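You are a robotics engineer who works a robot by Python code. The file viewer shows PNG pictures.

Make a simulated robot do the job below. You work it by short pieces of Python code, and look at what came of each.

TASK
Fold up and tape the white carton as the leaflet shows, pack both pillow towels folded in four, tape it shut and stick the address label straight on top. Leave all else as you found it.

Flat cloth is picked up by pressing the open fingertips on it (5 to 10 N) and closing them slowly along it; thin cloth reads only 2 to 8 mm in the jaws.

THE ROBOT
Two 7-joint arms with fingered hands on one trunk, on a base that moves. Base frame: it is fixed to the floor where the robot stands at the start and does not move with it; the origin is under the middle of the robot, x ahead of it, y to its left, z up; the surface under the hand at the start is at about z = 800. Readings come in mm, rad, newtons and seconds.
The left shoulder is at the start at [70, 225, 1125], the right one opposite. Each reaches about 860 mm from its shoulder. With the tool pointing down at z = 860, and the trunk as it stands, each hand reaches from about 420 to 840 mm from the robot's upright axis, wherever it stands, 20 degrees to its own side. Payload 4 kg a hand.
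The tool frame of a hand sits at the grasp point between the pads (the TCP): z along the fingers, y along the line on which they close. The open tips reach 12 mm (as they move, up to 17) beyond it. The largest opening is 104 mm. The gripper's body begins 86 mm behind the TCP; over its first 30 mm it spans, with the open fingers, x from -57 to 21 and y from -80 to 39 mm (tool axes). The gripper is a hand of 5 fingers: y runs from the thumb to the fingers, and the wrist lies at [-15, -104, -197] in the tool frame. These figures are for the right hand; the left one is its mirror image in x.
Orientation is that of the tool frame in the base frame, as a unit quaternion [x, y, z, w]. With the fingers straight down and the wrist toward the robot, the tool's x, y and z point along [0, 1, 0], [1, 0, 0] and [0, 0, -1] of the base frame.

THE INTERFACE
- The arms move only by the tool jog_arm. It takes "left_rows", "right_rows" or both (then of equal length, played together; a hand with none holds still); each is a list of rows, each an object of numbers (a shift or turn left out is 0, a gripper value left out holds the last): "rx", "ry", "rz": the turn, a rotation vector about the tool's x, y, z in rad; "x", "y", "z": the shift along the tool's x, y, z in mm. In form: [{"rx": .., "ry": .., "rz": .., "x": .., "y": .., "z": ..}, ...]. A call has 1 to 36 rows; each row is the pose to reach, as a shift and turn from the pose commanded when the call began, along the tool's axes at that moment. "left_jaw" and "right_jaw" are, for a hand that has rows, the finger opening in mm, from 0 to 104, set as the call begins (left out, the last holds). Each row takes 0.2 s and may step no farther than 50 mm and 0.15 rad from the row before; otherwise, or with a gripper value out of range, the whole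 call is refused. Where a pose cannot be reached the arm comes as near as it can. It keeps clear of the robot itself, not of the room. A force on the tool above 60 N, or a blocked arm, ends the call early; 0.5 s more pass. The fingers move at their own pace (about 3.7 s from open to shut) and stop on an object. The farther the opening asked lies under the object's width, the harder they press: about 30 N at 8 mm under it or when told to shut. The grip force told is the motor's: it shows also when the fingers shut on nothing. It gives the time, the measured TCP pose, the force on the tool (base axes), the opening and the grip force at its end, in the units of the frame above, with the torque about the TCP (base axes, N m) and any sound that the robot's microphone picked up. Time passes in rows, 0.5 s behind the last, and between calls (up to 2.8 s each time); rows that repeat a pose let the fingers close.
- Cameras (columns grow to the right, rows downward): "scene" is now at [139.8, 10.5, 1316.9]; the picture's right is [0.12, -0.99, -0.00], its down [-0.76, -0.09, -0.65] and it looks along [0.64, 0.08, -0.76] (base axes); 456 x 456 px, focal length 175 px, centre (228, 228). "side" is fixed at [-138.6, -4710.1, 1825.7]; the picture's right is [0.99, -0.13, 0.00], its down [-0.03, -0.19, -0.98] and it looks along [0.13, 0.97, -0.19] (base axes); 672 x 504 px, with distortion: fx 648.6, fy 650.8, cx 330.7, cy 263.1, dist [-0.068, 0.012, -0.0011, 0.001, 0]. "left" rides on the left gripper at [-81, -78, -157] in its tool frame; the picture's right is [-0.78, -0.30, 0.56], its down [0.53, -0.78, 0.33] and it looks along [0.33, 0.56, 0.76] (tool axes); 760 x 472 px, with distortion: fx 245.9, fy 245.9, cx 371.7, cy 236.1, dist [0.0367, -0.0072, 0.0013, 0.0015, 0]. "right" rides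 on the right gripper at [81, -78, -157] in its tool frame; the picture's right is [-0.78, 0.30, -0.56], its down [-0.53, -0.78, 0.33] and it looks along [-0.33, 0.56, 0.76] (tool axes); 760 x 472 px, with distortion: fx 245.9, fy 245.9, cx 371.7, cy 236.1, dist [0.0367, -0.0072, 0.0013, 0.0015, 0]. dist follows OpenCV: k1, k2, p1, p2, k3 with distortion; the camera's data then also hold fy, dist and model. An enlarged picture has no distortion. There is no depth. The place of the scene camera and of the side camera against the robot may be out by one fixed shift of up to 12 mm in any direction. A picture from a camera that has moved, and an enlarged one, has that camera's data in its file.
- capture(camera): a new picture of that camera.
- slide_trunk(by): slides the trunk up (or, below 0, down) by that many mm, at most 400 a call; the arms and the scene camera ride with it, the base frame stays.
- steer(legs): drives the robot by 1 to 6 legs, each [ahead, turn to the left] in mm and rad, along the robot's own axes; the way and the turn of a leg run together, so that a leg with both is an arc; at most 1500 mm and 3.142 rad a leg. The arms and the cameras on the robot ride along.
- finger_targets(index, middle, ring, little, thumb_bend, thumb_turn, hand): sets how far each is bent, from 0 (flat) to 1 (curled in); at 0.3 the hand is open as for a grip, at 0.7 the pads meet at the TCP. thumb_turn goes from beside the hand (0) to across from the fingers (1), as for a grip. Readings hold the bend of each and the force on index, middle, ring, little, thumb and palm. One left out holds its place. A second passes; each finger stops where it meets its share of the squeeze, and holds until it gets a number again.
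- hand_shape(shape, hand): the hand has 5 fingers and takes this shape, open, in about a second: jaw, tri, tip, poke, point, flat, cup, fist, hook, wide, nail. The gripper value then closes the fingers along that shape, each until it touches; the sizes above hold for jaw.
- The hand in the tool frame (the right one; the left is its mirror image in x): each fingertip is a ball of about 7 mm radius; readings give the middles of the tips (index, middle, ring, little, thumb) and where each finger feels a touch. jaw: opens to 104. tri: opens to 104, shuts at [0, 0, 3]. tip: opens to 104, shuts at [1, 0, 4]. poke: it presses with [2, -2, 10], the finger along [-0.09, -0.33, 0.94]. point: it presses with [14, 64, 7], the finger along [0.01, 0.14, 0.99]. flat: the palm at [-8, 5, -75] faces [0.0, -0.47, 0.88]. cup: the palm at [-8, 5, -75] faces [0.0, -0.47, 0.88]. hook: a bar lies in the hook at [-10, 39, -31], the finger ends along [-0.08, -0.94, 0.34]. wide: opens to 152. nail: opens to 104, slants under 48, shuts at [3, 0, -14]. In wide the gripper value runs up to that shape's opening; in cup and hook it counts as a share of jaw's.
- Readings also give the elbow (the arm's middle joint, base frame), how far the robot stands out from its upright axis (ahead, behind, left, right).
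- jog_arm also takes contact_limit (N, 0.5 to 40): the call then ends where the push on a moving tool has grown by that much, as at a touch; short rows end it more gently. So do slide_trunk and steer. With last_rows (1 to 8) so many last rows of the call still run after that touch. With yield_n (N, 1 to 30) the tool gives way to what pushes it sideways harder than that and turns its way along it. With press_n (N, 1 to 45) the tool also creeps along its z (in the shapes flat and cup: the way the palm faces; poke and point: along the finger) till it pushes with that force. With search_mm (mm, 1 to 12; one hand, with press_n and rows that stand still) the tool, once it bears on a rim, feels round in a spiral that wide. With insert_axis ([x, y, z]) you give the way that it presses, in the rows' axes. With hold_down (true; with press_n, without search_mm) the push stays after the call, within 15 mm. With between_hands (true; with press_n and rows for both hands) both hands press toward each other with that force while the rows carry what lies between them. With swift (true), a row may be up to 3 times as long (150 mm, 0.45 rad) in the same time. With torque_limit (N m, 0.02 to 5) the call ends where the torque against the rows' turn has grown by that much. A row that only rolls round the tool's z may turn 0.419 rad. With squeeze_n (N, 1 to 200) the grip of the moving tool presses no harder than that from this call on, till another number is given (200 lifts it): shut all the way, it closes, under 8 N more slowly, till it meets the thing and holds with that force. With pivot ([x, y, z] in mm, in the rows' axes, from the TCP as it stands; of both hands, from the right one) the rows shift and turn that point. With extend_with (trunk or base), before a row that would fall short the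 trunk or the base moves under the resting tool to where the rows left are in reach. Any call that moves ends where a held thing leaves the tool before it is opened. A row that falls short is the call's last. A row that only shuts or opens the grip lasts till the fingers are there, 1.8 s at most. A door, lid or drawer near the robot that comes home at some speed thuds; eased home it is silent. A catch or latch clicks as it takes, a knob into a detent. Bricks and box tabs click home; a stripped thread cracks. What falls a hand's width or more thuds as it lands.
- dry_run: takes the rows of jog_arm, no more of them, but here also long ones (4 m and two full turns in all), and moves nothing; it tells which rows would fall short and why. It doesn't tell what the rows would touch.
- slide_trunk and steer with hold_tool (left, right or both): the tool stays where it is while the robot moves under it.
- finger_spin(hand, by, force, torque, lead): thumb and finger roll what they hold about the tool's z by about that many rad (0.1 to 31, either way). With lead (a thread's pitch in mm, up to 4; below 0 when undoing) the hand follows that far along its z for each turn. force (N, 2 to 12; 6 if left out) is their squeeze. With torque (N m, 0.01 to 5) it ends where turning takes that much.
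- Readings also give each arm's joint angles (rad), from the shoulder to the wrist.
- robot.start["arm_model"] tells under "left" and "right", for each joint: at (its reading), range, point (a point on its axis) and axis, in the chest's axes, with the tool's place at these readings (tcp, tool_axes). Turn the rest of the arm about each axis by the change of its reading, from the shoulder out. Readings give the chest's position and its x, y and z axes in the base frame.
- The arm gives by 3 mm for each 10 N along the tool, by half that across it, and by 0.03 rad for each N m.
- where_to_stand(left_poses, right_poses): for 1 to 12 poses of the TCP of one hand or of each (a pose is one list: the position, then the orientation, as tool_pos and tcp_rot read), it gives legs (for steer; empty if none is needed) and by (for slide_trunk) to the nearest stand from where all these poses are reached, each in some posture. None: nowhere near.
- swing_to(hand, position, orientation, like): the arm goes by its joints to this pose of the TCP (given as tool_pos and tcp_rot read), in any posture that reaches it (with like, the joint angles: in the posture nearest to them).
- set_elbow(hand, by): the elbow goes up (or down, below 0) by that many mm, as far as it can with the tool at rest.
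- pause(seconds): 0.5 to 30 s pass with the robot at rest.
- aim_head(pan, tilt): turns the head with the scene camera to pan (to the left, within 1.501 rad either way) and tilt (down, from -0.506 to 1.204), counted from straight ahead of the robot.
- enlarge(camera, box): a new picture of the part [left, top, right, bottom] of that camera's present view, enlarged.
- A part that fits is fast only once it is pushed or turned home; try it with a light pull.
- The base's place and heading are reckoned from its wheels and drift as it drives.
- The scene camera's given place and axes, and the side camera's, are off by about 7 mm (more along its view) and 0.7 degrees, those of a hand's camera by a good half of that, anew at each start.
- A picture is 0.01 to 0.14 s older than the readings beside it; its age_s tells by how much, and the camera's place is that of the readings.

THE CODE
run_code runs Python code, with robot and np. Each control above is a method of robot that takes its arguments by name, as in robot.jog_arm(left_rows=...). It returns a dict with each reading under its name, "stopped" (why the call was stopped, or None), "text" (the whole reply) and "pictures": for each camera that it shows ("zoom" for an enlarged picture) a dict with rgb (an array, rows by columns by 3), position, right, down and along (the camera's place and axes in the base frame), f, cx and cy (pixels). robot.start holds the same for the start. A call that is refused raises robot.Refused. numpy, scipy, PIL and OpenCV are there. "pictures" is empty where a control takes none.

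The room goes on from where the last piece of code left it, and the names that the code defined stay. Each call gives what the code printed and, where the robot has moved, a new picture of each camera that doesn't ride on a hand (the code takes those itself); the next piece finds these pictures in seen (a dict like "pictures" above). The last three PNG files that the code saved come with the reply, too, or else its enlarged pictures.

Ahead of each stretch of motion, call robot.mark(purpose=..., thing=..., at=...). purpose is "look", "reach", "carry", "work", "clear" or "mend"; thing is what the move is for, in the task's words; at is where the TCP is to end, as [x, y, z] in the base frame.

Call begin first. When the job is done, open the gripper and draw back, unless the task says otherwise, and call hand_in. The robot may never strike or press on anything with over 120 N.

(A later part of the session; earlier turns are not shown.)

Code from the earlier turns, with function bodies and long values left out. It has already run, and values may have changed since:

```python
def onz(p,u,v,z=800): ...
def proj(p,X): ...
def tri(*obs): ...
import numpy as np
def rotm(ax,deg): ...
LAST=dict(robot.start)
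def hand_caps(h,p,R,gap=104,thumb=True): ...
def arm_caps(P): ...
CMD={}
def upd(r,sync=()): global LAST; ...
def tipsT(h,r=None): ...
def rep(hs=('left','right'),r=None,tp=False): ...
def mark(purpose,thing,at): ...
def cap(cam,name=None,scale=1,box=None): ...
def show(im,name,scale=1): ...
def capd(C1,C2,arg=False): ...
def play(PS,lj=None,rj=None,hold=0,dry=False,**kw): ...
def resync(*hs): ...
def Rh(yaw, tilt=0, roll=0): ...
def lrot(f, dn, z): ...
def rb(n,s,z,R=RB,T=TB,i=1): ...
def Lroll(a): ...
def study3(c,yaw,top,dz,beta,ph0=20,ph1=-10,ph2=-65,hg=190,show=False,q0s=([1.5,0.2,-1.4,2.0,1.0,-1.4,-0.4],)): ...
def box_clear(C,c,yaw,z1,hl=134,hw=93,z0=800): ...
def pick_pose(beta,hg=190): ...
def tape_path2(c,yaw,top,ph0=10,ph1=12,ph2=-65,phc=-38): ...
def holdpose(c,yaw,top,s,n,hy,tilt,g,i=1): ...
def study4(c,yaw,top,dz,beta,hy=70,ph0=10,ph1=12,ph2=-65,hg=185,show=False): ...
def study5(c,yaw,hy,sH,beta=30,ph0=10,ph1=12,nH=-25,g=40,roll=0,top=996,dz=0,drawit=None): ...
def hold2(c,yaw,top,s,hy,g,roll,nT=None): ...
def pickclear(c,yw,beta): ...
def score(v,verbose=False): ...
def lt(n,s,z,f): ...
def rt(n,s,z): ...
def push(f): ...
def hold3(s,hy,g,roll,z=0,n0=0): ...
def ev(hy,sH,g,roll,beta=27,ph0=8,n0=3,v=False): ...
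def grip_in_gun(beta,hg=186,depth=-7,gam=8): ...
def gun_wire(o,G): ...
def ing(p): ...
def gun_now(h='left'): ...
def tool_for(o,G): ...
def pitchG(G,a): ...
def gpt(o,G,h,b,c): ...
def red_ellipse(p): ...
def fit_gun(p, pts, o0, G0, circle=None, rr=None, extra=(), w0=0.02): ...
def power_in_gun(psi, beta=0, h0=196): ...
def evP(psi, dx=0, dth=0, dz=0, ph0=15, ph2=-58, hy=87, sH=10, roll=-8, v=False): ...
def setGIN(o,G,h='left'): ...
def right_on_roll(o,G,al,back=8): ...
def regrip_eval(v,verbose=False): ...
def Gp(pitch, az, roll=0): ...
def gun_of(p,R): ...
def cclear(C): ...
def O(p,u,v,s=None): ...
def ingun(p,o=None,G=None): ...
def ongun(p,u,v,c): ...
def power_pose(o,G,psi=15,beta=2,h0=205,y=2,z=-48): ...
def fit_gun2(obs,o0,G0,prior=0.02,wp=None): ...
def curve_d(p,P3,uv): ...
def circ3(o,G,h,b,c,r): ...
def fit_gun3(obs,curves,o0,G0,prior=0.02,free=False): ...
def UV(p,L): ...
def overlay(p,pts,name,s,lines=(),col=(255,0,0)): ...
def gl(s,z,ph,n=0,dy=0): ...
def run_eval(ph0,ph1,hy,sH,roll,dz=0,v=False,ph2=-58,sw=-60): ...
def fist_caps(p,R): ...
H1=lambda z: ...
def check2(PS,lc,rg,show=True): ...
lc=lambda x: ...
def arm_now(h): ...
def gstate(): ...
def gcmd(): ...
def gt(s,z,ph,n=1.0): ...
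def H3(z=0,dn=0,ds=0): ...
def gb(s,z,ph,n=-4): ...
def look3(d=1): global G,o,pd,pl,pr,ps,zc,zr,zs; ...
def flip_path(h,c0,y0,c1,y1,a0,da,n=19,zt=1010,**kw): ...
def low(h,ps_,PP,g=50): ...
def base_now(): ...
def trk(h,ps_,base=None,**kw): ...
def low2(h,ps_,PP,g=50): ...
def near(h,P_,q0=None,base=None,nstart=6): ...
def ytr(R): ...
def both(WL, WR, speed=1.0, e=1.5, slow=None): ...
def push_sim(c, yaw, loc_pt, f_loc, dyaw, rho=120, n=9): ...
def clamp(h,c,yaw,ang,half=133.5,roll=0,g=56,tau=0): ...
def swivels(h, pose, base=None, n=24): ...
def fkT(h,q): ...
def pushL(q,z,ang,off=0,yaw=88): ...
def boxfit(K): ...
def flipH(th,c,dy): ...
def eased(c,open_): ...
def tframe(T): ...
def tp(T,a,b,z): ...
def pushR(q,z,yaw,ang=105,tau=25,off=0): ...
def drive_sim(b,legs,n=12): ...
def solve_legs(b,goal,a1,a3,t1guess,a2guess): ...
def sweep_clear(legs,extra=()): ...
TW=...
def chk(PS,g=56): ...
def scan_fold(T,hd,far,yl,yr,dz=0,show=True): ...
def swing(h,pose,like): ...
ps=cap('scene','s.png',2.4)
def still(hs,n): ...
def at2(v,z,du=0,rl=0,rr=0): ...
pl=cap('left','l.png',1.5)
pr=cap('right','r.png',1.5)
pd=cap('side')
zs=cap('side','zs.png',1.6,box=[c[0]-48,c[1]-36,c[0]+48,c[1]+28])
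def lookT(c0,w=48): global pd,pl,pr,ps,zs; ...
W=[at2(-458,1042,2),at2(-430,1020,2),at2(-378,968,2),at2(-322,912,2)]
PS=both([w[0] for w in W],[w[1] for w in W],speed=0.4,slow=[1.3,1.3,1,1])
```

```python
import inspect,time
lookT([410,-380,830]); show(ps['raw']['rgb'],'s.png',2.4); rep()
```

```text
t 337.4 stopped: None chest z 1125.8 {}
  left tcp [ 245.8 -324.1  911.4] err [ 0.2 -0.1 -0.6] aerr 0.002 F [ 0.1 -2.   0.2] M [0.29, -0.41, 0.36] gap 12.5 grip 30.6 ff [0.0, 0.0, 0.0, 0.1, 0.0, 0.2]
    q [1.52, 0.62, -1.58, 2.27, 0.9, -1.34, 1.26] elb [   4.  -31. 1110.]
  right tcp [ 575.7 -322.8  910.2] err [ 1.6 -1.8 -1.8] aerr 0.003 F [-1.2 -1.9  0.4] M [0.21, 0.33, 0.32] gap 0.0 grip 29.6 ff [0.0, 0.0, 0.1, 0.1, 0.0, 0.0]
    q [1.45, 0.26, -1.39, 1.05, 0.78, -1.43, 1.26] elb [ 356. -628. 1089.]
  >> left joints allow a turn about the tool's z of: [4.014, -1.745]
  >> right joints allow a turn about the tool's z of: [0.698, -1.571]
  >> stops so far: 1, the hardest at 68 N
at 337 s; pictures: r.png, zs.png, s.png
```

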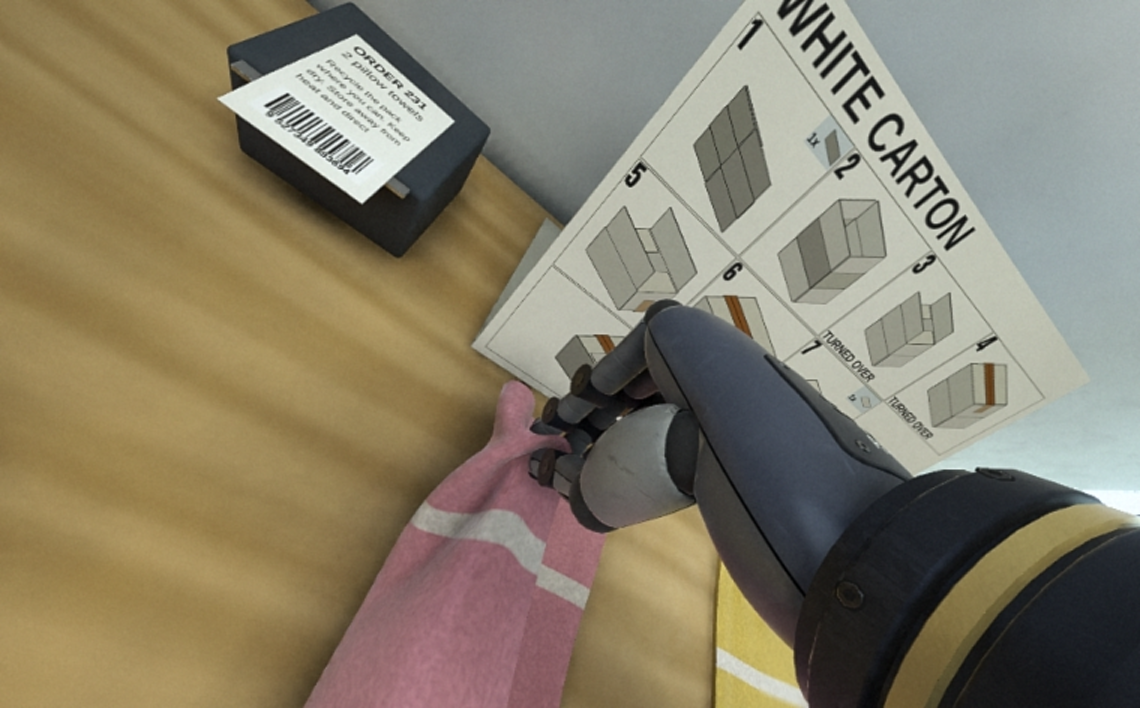

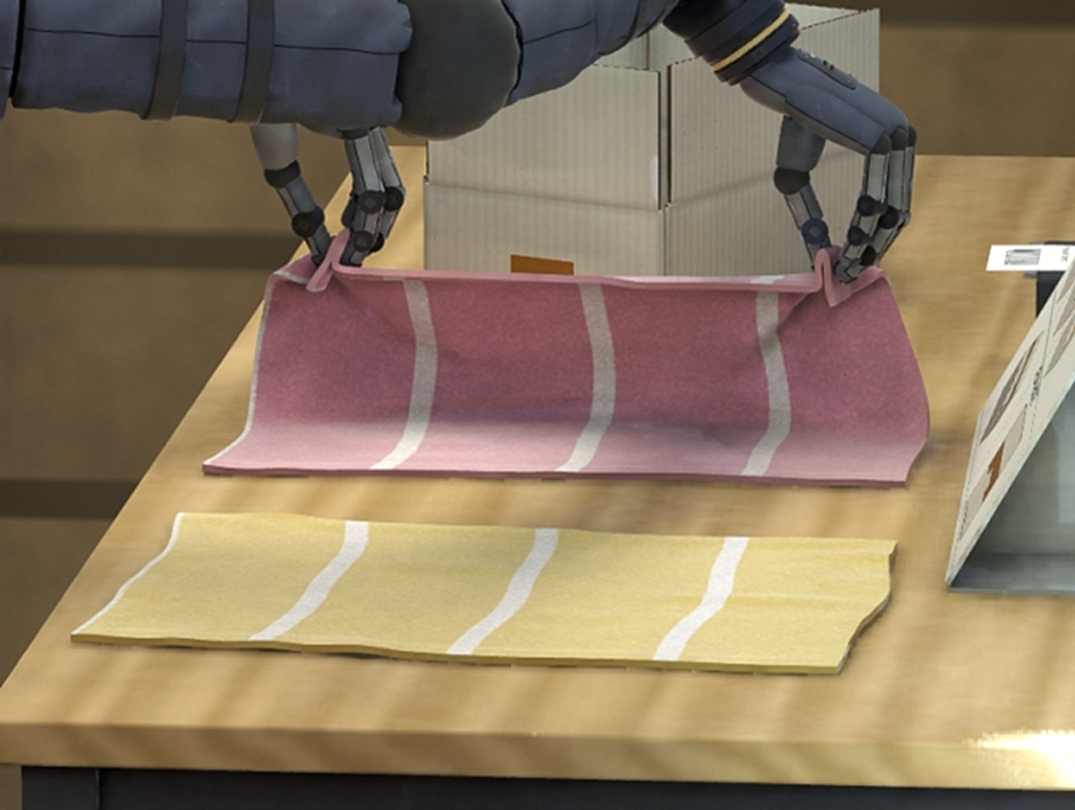

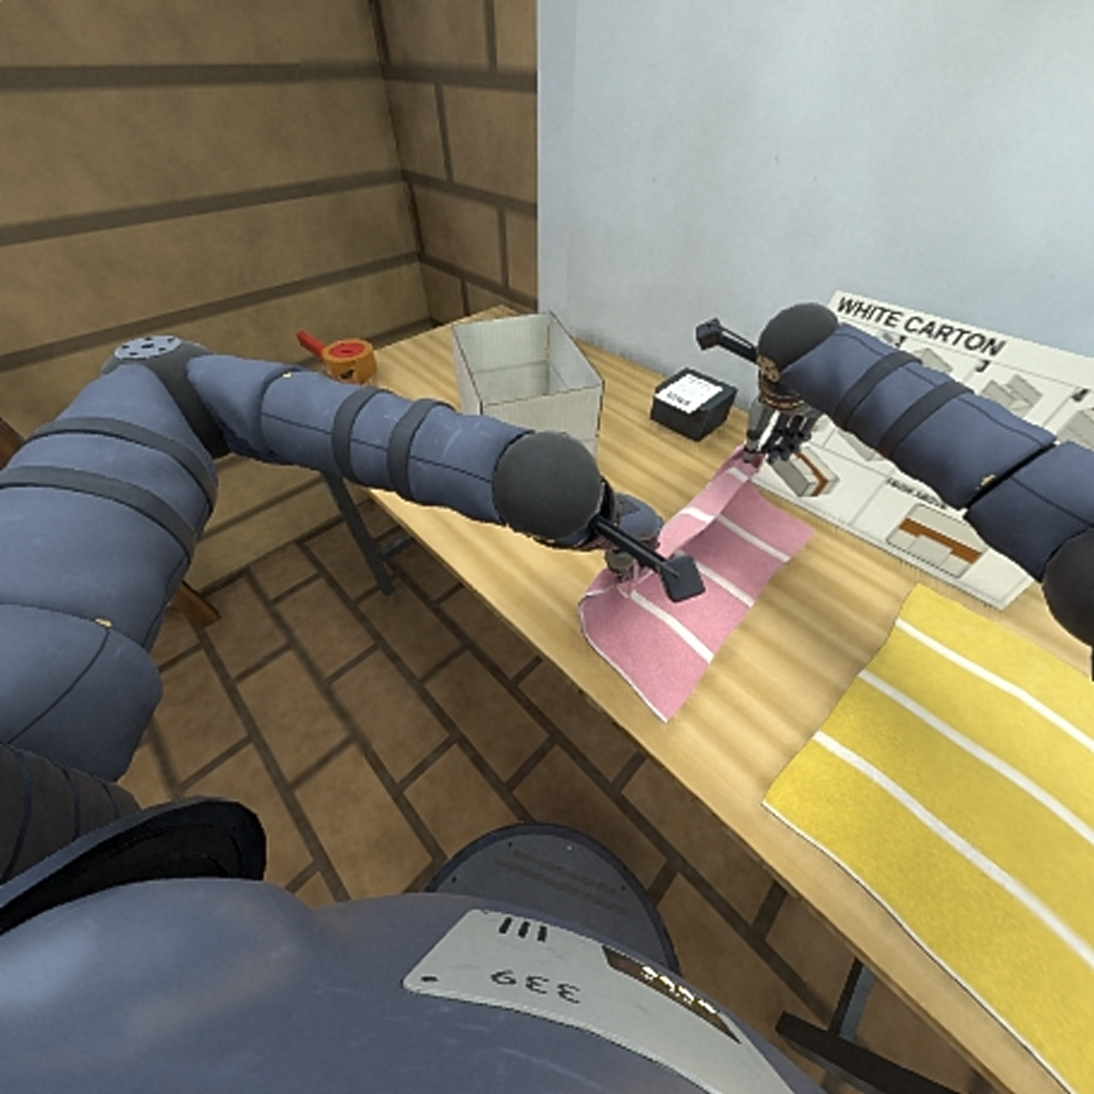

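```python
W=[at2(-378,874,2),at2(-420,842,2),at2(-430,829,2)]
PS=both([w[0] for w in W],[w[1] for w in W],speed=0.45)
if chk(PS,0):
    mark('work','pink pillow towel',W[-1][1][0])
    play(PS); rep()
    lookT([410,-380,830]); show(ps['raw']['rgb'],'s.png',2.4); show(pl['raw']['rgb'],'l.png',1.5);show(pr['raw']['rgb'],'r.png',1.5); show(zs['raw']['rgb'],'zs.png',1.6)
```

```text
left err 0.0 m 0.24 low (18, 8, 4) [1.32, 0.27, -1.71, 2.16, 0.61, -1.47, 1.5]
right err 0.0 m 0.58 low (18, 8, 4) [1.29, 0.58, -1.44, 1.39, 0.72, -1.33, 1.35]
gap 144
dry 9 rows: every row is in reach
t 339.7 stopped: None chest z 1126.2 {}
  left tcp [ 245.9 -431.6  828.3] err [ 0.4  0.4 -0.7] aerr 0.002 F [-0.4 -2.1  0.9] M [0.34, -0.3, 0.31] gap 12.5 grip 30.2 ff [0.1, 0.0, 0.1, 0.1, 0.0, 0.0]
    q [1.35, 0.26, -1.74, 2.16, 0.62, -1.46, 1.52] elb [  86. -113. 1051.]
  right tcp [ 575.5 -430.1  827.5] err [ 1.4 -1.1 -1.5] aerr 0.003 F [-1.5 -1.1  0.5] M [0.21, 0.54, 0.0] gap 0.0 grip 29.9 ff [0.1, 0.1, 0.0, 0.0, 0.0, 0.0]
    q [1.28, 0.58, -1.42, 1.38, 0.71, -1.33, 1.34] elb [ 360. -736. 1048.]
  >> left joints allow a turn about the tool's z of: [1.047, -1.571]
  >> right joints allow a turn about the tool's z of: [1.396, -1.92]
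  >> stops so far: 1, the hardest at 68 N
at 340 s; pictures: scene, side, l.png, r.png, zs.png
```

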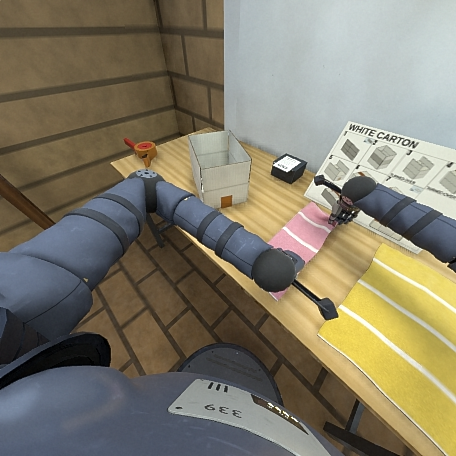

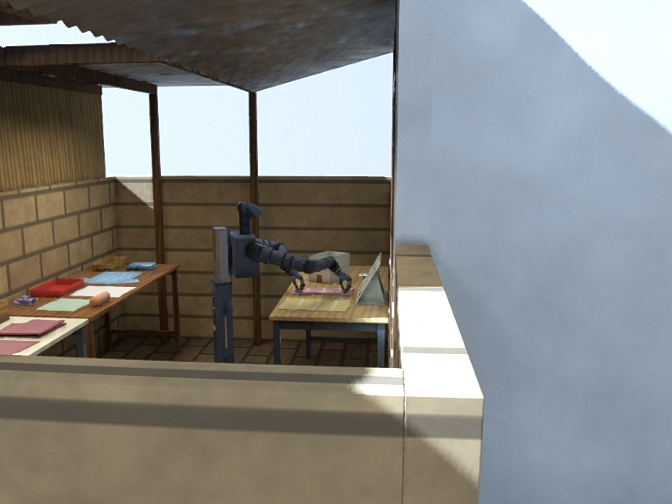

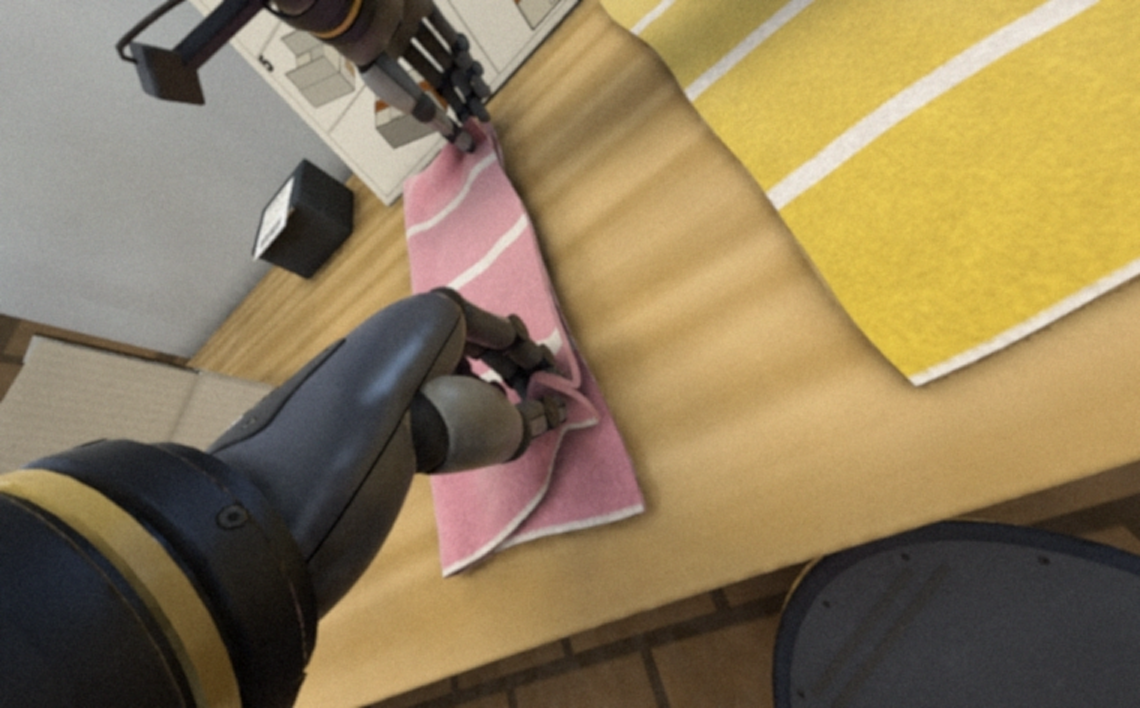

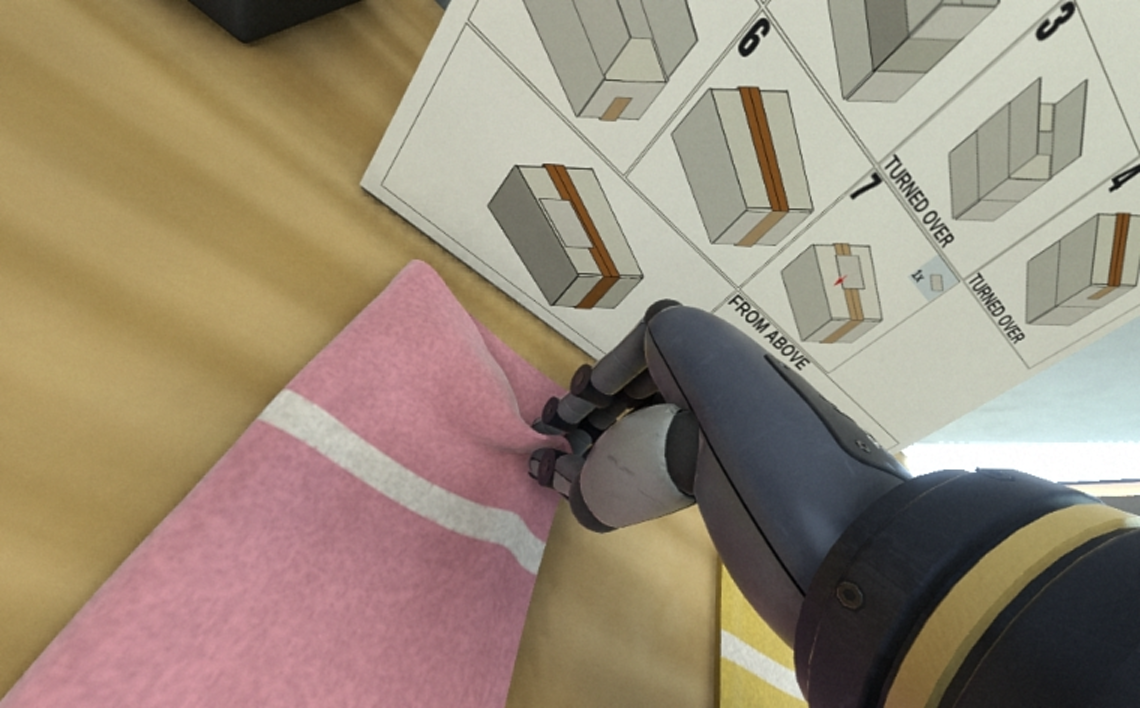

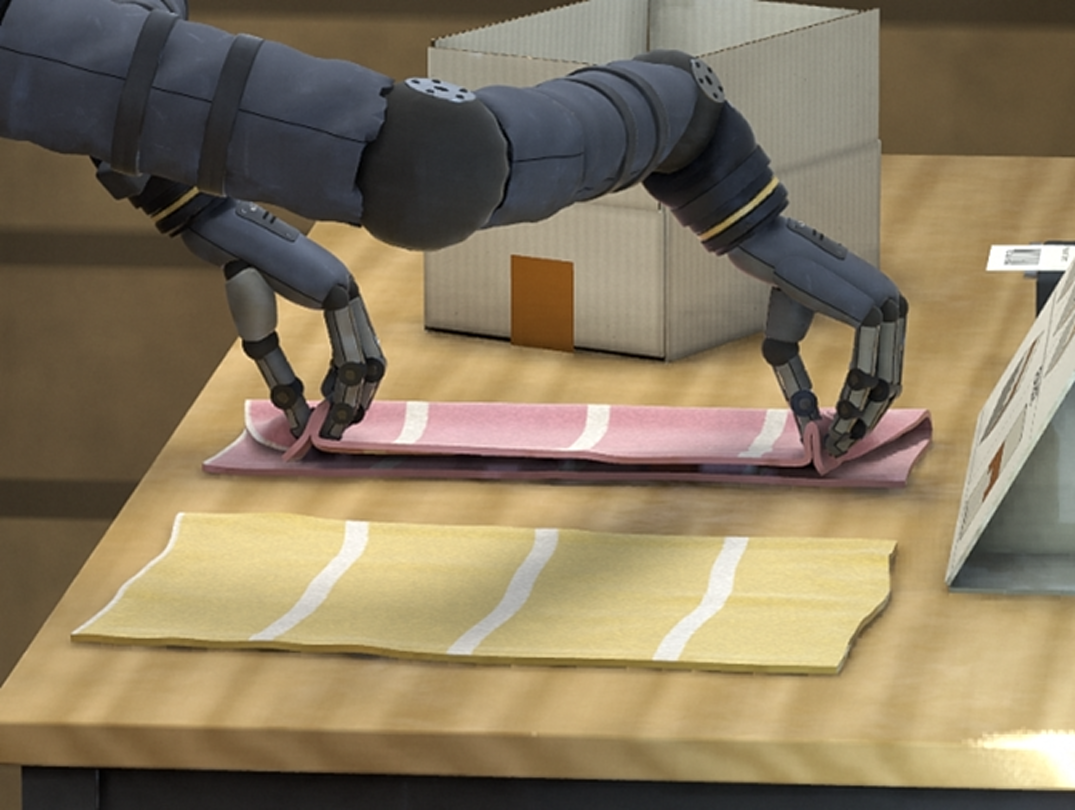

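```python
print('near top corner',tri(O(pl,597,421),O(zs,285,461)))
print('near low corner',tri(O(pl,644,512),O(zs,203,470)), onz(*O(pl,644,508),804))
print('near fold end',tri(O(pl,444,573),O(zs,246,403)))
print('far fold end',tri(O(pr,417,261),O(zs,929,412)))
print('far low corner',onz(*O(zs,906,483),803))
for px in [(578,385),(572,350),(560,315),(528,215),(497,150)]:
    print([onz(*O(pl,*px),z).round(0).tolist() for z in (812,820)])
print('lower edge',[onz(*O(pl,*px),804).round(0).tolist() for px in [(644,508),(605,410),(575,345)]])
print('top edge R',[onz(*O(pr,*px),817).round(0).tolist() for px in [(555,515),(543,570),(505,700)]])
print('leaflet',onz(*O(pr,361,186),800),onz(*O(pr,596,358),800), tri(O(pr,361,186),O(pl,388,205)))
print(tipsT('left').round(),tipsT('right').round())
z2=cap('side','z2.png',1.6,box=[ (proj(pd,[246,-431,820])[0]+d)[i] for d in (np.array([-14,-10]),np.array([14,11])) for i in (0,1)])
z3=cap('side','z3.png',1.6,box=[ (proj(pd,[585,-431,820])[0]+d)[i] for d in (np.array([-14,-10]),np.array([14,11])) for i in (0,1)])
```

```text
near top corner (array([ 254.4, -439.5,  805.8]), [7.8, 7.8])
near low corner (array([ 204.3, -444.7,  802.3]), [8.3, 8.3]) [ 197.4 -448.4  804. ]
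near fold end (array([ 214.3, -316.1,  812.8]), [6.6, 6.6])
far fold end (array([ 635.6, -323. ,  816.5]), [7.1, 7.1])
far low corner [ 633.1 -432.8  803. ]
[[268.0, -442.0, 812.0], [264.0, -446.0, 820.0]]
[[291.0, -447.0, 812.0], [286.0, -450.0, 820.0]]
[[320.0, -448.0, 812.0], [313.0, -451.0, 820.0]]
[[425.0, -453.0, 812.0], [413.0, -456.0, 820.0]]
[[537.0, -449.0, 812.0], [520.0, -452.0, 820.0]]
lower edge [[197.0, -448.0, 804.0], [250.0, -449.0, 804.0], [299.0, -447.0, 804.0]]
top edge R [[546.0, -449.0, 817.0], [522.0, -451.0, 817.0], [477.0, -451.0, 817.0]]
leaflet [ 660.  -276.3  800. ] [ 659.2 -454.   800. ] (array([ 655.5, -276.8,  804.4]), [1.3, 1.3])
[[ 270. -438.  824.]
 [ 269. -421.  824.]
 [ 262. -404.  829.]
 [ 264. -389.  840.]
 [ 255. -432.  828.]] [[ 574. -424.  824.]
 [ 573. -442.  824.]
 [ 577. -458.  827.]
 [ 577. -473.  839.]
 [ 561. -431.  826.]]
at 340 s; pictures: z2.png, z3.png
```

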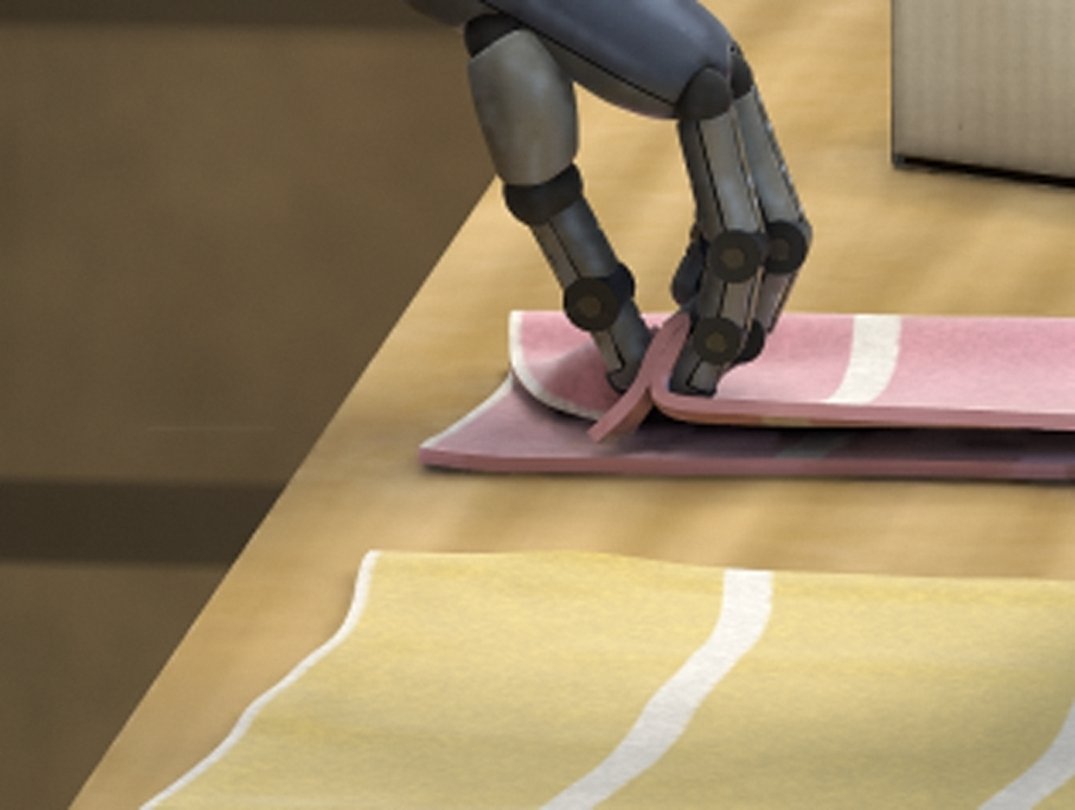

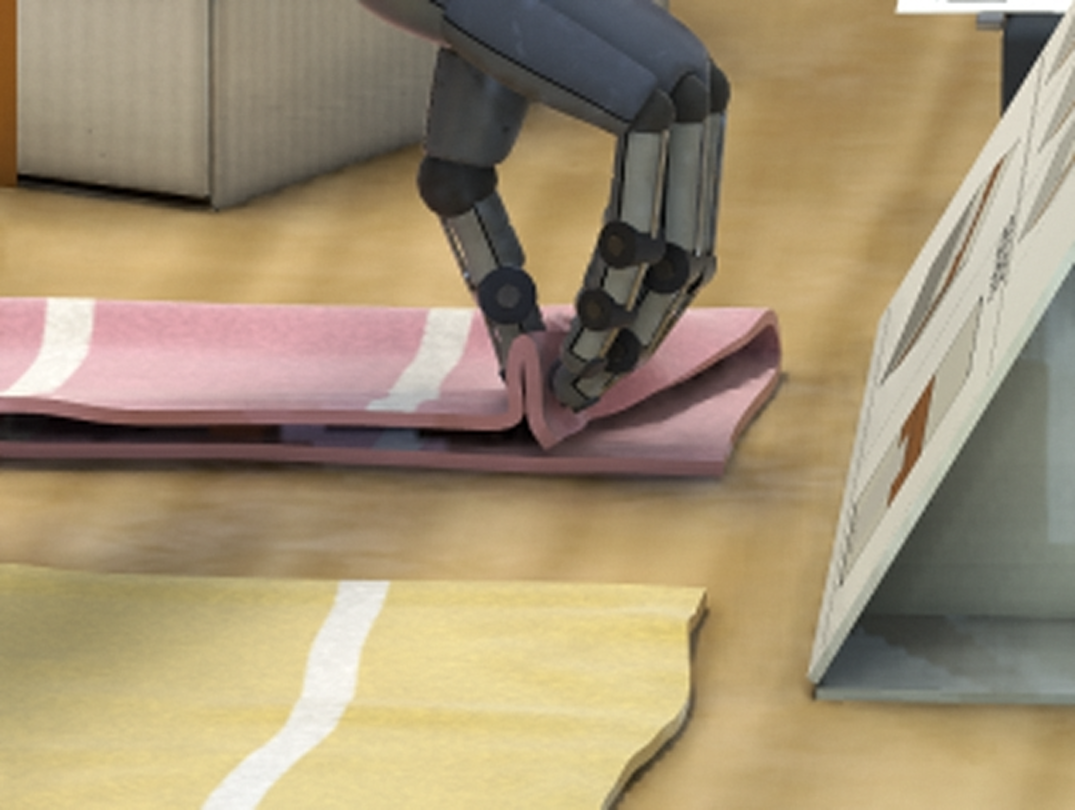

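```python
mark('work','pink pillow towel',[594,-429,821])
l0,r0=CMD['left'],CMD['right']
PS={'left':[(l0[0]+[0,0.5,-2.5*min(i,2)],l0[1]) for i in (1,2)],'right':[(r0[0]+[0,0.5,-2*min(i,2)],r0[1]) for i in (1,2)]}
play(PS,hold=3,press_n=4); rep(tp=True)
l0,r0=CMD['left'],CMD['right']
PS={'left':[(l0[0]+np.array([237-l0[0][0],0,0])*i/9,l0[1]) for i in range(1,10)],'right':[(r0[0]+np.array([594-r0[0][0],0,0])*i/9,r0[1]) for i in range(1,10)]}
play(PS,lj=50,rj=50,press_n=4); rep(tp=True)
lookT([410,-380,830])
```

```text
t 341.1 stopped: None chest z 1126.2 {}
  left tcp [ 245.6 -431.3  819. ] err [0. 0. 0.] aerr 0.004 F [ 2.2 -0.7  1.9] M [0.03, -0.09, 0.23] gap 12.5 grip 29.9 ff [0.0, 0.0, 0.0, 0.0, 0.0, 0.1]
    q [1.33, 0.26, -1.75, 2.15, 0.59, -1.45, 1.52] elb [  85. -114. 1045.]
    tips [[269.8, -437.7, 814.7], [268.8, -420.3, 814.9], [262.1, -404.1, 819.5], [263.4, -388.3, 831.0], [254.2, -431.5, 818.8]]
  right tcp [ 575.6 -429.9  817.1] err [0. 0. 0.] aerr 0.002 F [-1.5 -1.1  2.1] M [0.15, 0.47, -0.04] gap 0.0 grip 30.4 ff [0.0, 0.1, 0.1, 0.0, 0.0, 0.0]
    q [1.26, 0.57, -1.43, 1.37, 0.7, -1.31, 1.35] elb [ 359. -735. 1042.]
    tips [[574.5, -423.6, 814.0], [573.3, -441.4, 813.8], [576.7, -457.4, 816.2], [577.4, -473.1, 828.5], [560.7, -430.8, 815.4]]
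  >> left joints allow a turn about the tool's z of: [1.047, -1.571]
  >> right joints allow a turn about the tool's z of: [1.222, -1.92]
  >> stops so far: 1, the hardest at 68 N
t 343.4 stopped: None chest z 1126.2 {}
  left tcp [ 236.  -431.6  816.8] err [-0.3 -0.4  1.6] aerr 0.005 F [-1.  -1.3  5.2] M [0.32, -0.18, 0.08] gap 49.9 grip 0.1 ff [0.0, 0.0, 0.0, 0.1, 0.0, 0.0]
    q [1.32, 0.27, -1.76, 2.18, 0.57, -1.46, 1.54] elb [  82. -112. 1042.]
    tips [[269.8, -437.3, 813.0], [269.0, -420.1, 813.4], [267.8, -402.8, 817.6], [269.9, -387.1, 829.1], [202.9, -431.6, 813.6]]
  right tcp [ 592.5 -429.3  815.6] err [-0.5 -0.   1.2] aerr 0.006 F [-1.8 -0.1  4.1] M [0.04, 0.5, 0.14] gap 51.7 grip 0.1 ff [0.0, 0.0, 0.0, 0.0, 0.0, 0.0]
    q [1.27, 0.55, -1.42, 1.28, 0.71, -1.27, 1.3] elb [ 359. -727. 1042.]
    tips [[624.2, -423.3, 811.5], [625.3, -439.1, 811.8], [625.3, -456.9, 814.9], [629.1, -470.3, 827.7], [556.4, -429.7, 813.5]]
  >> left joints allow a turn about the tool's z of: [1.047, -1.571]
  >> right joints allow a turn about the tool's z of: [1.222, -1.745]
  >> stops so far: 1, the hardest at 68 N
at 343 s; pictures: scene, side, l.png, r.png, zs.png
```

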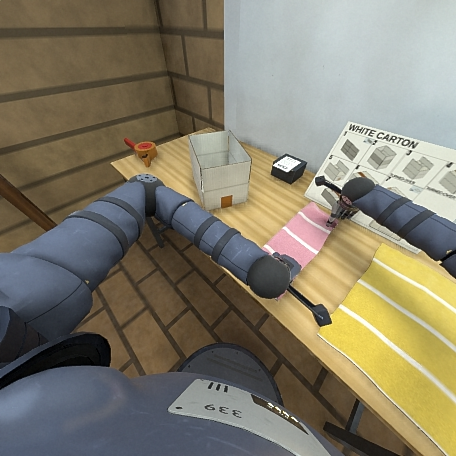

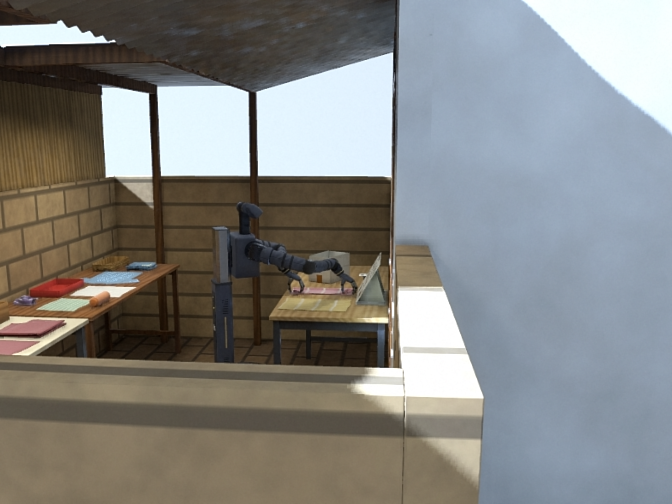

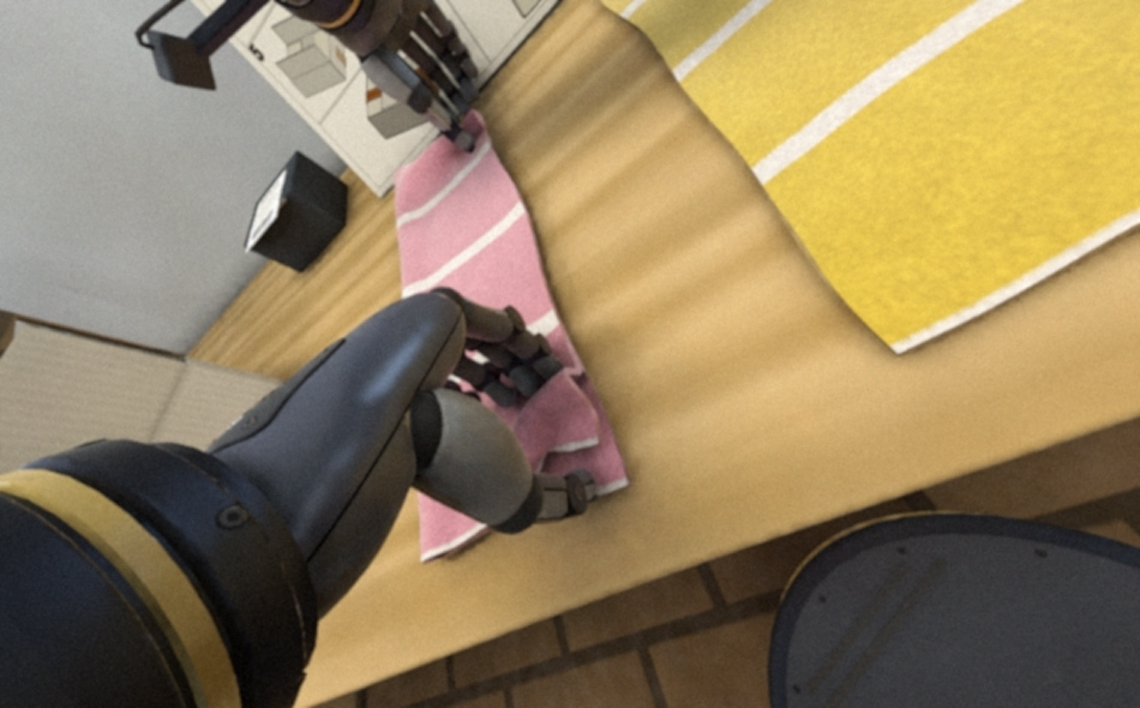

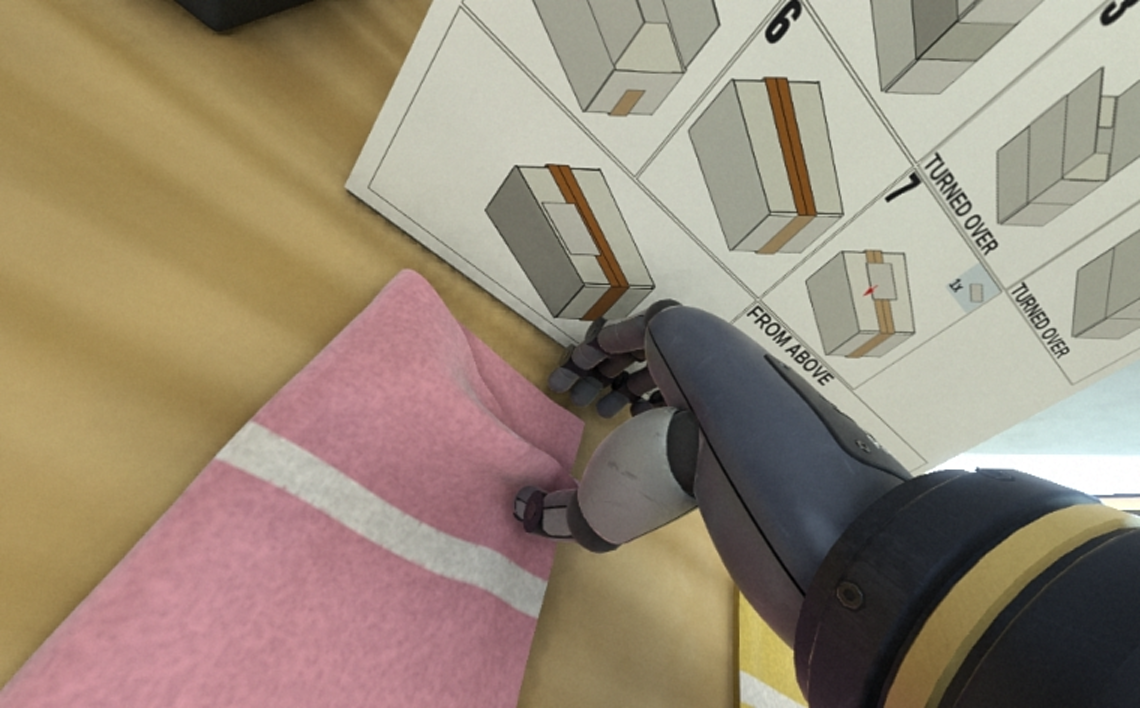

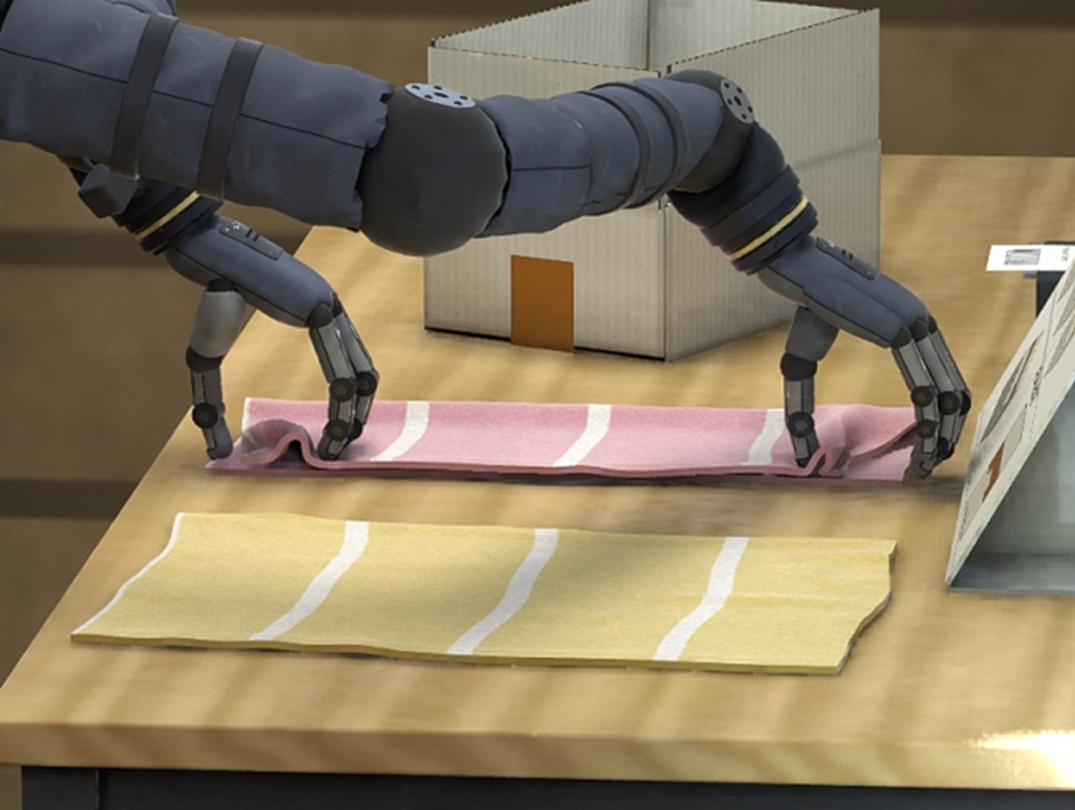

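```python
T=TW['yel']; print(T,tframe(T)); b=base_now(); print(b)
q0=np.array([1.4,0.7,-1.4,1.6,1.2,-1.2,0.8])
def fold_path(T,h,a,dirn,tl=25,dy=0):
    c,y,L,Wd=tframe(T); yaw=y+(-90+dy if h=='left' else 90-dy); sg=dirn*(1 if h=='left' else -1)
    return [(tp(T,a,bb*dirn,z),Rh(yaw,sg*t*tl)) for bb,z,t in ((0,860,0),(0,817,0),(0,880,0),(0,945,0),(20,915,0.1),(60,880,0.4),(100,850,.8),(120,832,1))]
def scan2(T,base,far,dirn,a=125,tl=25,dy=0):
    R_={}; s=''; ok=True
    for h in ('left','right'):
        P_=fold_path(T,h,a if h==far else -a,dirn,tl,dy)
        Q,E,PP,m=trk(h,P_,base,q0=q0); R_[h]=(P_,PP,Q); ok&=E.max()<2
        s+=' %s e%.0f m%.2f J4 %.2f..%.2f low%s'%(h,E.max(),m,Q[:,3].min(),Q[:,3].max(),low2(h,[P_[-1]],[PP[-1]])[0])
    g=min(round(capd(hand_caps('left',*a_,56)+arm_caps(P),hand_caps('right',*b_,56)+arm_caps(P2))) for a_,b_,P,P2 in zip(R_['left'][0],R_['right'][0],R_['left'][1],R_['right'][1]))
    return ok,s+' gap %d'%g,R_
t0=time.time()
for far in ('left','right'):
  for fw in (0,70):
    for hd in (-45,-30,-15,0):
        base=(b[0]+fw*np.cos(np.radians(hd)),b[1]+fw*np.sin(np.radians(hd)),hd,0)
        ok,s,_=scan2(T,base,far,1); print(far,fw,hd,ok,s)
print(time.time()-t0)
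```

```text
{'FL': (620, -596), 'FR': (611, -877), 'NL': (203, -563), 'NR': (184, -842)} (array([ 404.5, -719.5]), np.float64(-4.606297850641857), np.float64(423.3674526932839), np.float64(280.349781523011))
(np.float64(-125.4363423547247), np.float64(-547.8515529015759), np.float64(26.999328942043043), np.float64(1.199999999999818))
left 0 -45 False  left e0 m0.24 J4 1.39..1.52 low8 right e73 m0.03 J4 1.24..1.35 low8 gap 110
left 0 -30 True  left e0 m0.76 J4 1.08..1.28 low8 right e0 m0.21 J4 1.39..1.64 low8 gap 110
left 0 -15 True  left e0 m0.44 J4 0.53..0.92 low8 right e0 m0.54 J4 1.66..1.90 low8 gap 110
left 0 0 False  left e340 m0.03 J4 0.06..1.78 low8 right e0 m0.38 J4 1.91..2.13 low8 gap 94
left 70 -45 False  left e0 m0.03 J4 1.64..1.78 low8 right e136 m0.03 J4 1.41..1.61 low8 gap 78
left 70 -30 True  left e0 m0.63 J4 1.47..1.62 low8 right e0 m0.20 J4 1.60..1.91 low8 gap 110
left 70 -15 True  left e0 m0.71 J4 1.14..1.36 low8 right e0 m0.35 J4 1.88..2.17 low8 gap 110
left 70 0 True  left e0 m0.15 J4 0.54..0.98 low8 right e0 m0.13 J4 2.14..2.38 low8 gap 110
right 0 -45 False  left e0 m0.04 J4 2.30..2.47 low8 right e775 m0.03 J4 0.06..2.30 low8 gap 0
right 0 -30 False  left e0 m0.22 J4 2.10..2.30 low8 right e1196 m0.03 J4 0.33..2.48 low8 gap 20
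right 0 -15 False  left e0 m0.41 J4 1.87..2.10 low8 right e129 m0.03 J4 0.06..1.05 low8 gap 9
right 0 0 True  left e0 m0.52 J4 1.62..1.88 low8 right e0 m0.40 J4 0.49..0.89 low8 gap 101
right 70 -45 False  left e50 m0.03 J4 2.45..2.48 low8 right e545 m0.03 J4 0.06..1.11 low8 gap 110
right 70 -30 False  left e13 m0.03 J4 2.33..2.48 low8 right e258 m0.03 J4 0.06..1.06 low8 gap 83
right 70 -15 True  left e0 m0.18 J4 2.10..2.33 low8 right e0 m0.09 J4 0.48..0.97 low8 gap 110
right 70 0 True  left e0 m0.40 J4 1.84..2.12 low8 right e0 m0.62 J4 1.12..1.35 low8 gap 110
1.032942533493042
at 343 s; pictures: none, as the robot has not moved
```

```python
legs=[[60,-np.radians(27)]]; e=drive_sim(b,legs)[-1]; print(e)
base2=(e[0],e[1],e[2],0)
print(scan2(T,base2,'right',1)[:2], scan2(T,base2,'right',1,a=135)[:2], scan2(T,base2,'right',-1)[:2])
def back(pose,bnew,bold):
    Rz=rotm('z',bold[2]-bnew[2]); return (Rz@(pose[0]-[bnew[0],bnew[1],0])+[bold[0],bold[1],0],Rz@pose[1])
c,y,L,Wd=tframe(T)
gl=back((tp(T,-125,0,885),Rh(y-90)),base2,b); gr=back((tp(T,125,0,885),Rh(y+90)),base2,b)
print(gl[0],gr[0])
l0,r0=CMD['left'],CMD['right']
WL=[(l0[0]+[0,0,25],l0[1]),(l0[0]*.6+gl[0]*.4+[0,0,35],Rh(-25)),gl]
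WR=[(r0[0]+[-2,0,25],r0[1]),(r0[0]*.6+gr[0]*.4+[-10,0,35],Rh(45)),gr]
PS=both(WL,WR,slow=[2,1,1]); print(chk(PS))
print(max(max(max(a[0],c_[0])+r-(660+0.4*(min(a[2],c_[2])-800)) for a,c_,r in hand_caps('right',*p,56)) for p in PS['right']))
```

```text
(np.float64(-67.63231410302191), np.float64(-533.9747495591266), np.float64(-0.0006710579569553341))
(np.True_, ' left e0 m0.46 J4 1.77..2.06 low8 right e0 m0.59 J4 1.07..1.28 low8 gap 110') (np.True_, ' left e0 m0.42 J4 1.80..2.09 low8 right e0 m0.58 J4 1.00..1.22 low8 gap 111') (np.False_, ' left e97 m0.03 J4 1.21..1.82 low8 right e0 m0.45 J4 0.80..1.27 low8 gap 12')
[ 263.9 -546.4  885. ] [ 495.  -451.2  885. ]
left err 0.0 m 0.3 low (12, 0, 4) [1.36, 0.09, -1.51, 1.82, 1.34, -1.02, 0.06]
right err 0.0 m 0.64 low (11, 0, 4) [1.23, 0.7, -1.11, 1.26, 1.8, -1.37, -1.03]
gap 90
dry 18 rows: every row is in reach
True
-20.86174236282841
at 343 s; pictures: scene, side
```

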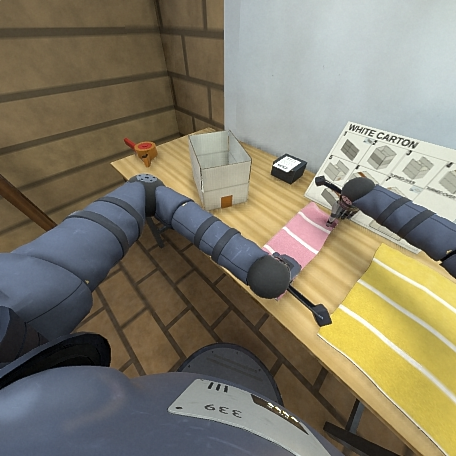

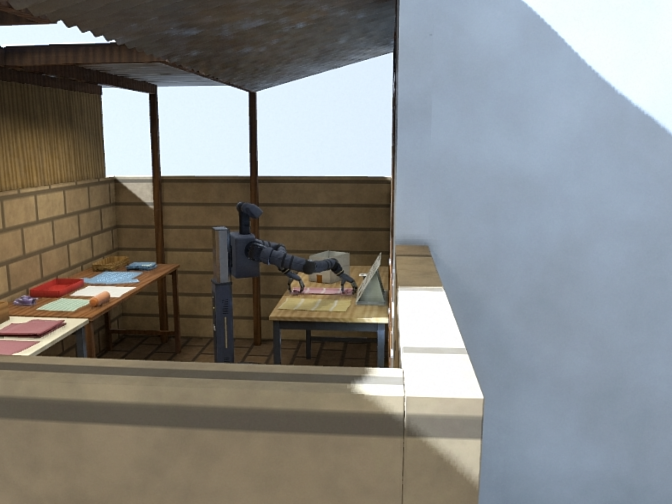

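```python
mark('reach','yellow pillow towel',tp(T,125,0,885))
play(PS,lj=56,rj=56); 
if not LAST['stopped']:
    upd(robot.steer(legs=legs)); resync()
    upd(robot.aim_head(pan=0.0,tilt=0.87))
rep(); print(base_now())
lookT([410,-560,830],w=52); show(ps['raw']['rgb'],'s.png',2.4); show(pl['raw']['rgb'],'l.png',1.5);show(pr['raw']['rgb'],'r.png',1.5)
```

```text
t 350.6 stopped: None chest z 1126.3 {}
  left tcp [ 282.9 -704.8  885.1] err [ 0.3 -0.3 -0.2] aerr 0.002 F [-0.   0.2  0.9] M [0.14, 0.06, -0.06] gap 56.0 grip 0.0 ff [0.0, 0.0, 0.0, 0.0, 0.0, 0.1]
    q [1.5, 0.1, -1.64, 1.83, 1.41, -0.87, 0.11] elb [ 331. -293. 1103.]
  right tcp [ 532.8 -723.1  884.1] err [ 0.4 -0.4 -0.3] aerr 0.000 F [-0.8 -2.3  0. ] M [0.41, 0.22, 0.05] gap 55.4 grip 0.0 ff [0.0, 0.0, 0.0, 0.0, 0.1, 0.0]
    q [1.28, 0.73, -1.22, 1.27, 1.87, -1.31, -1.05] elb [ 259. -960. 1060.]
  >> stops so far: 1, the hardest at 68 N
(np.float64(-65.61292361490406), np.float64(-533.4999477551096), np.float64(0.6788304155266496), np.float64(1.2999999999997272))
at 351 s; pictures: scene, side, s.png, l.png, r.png
```

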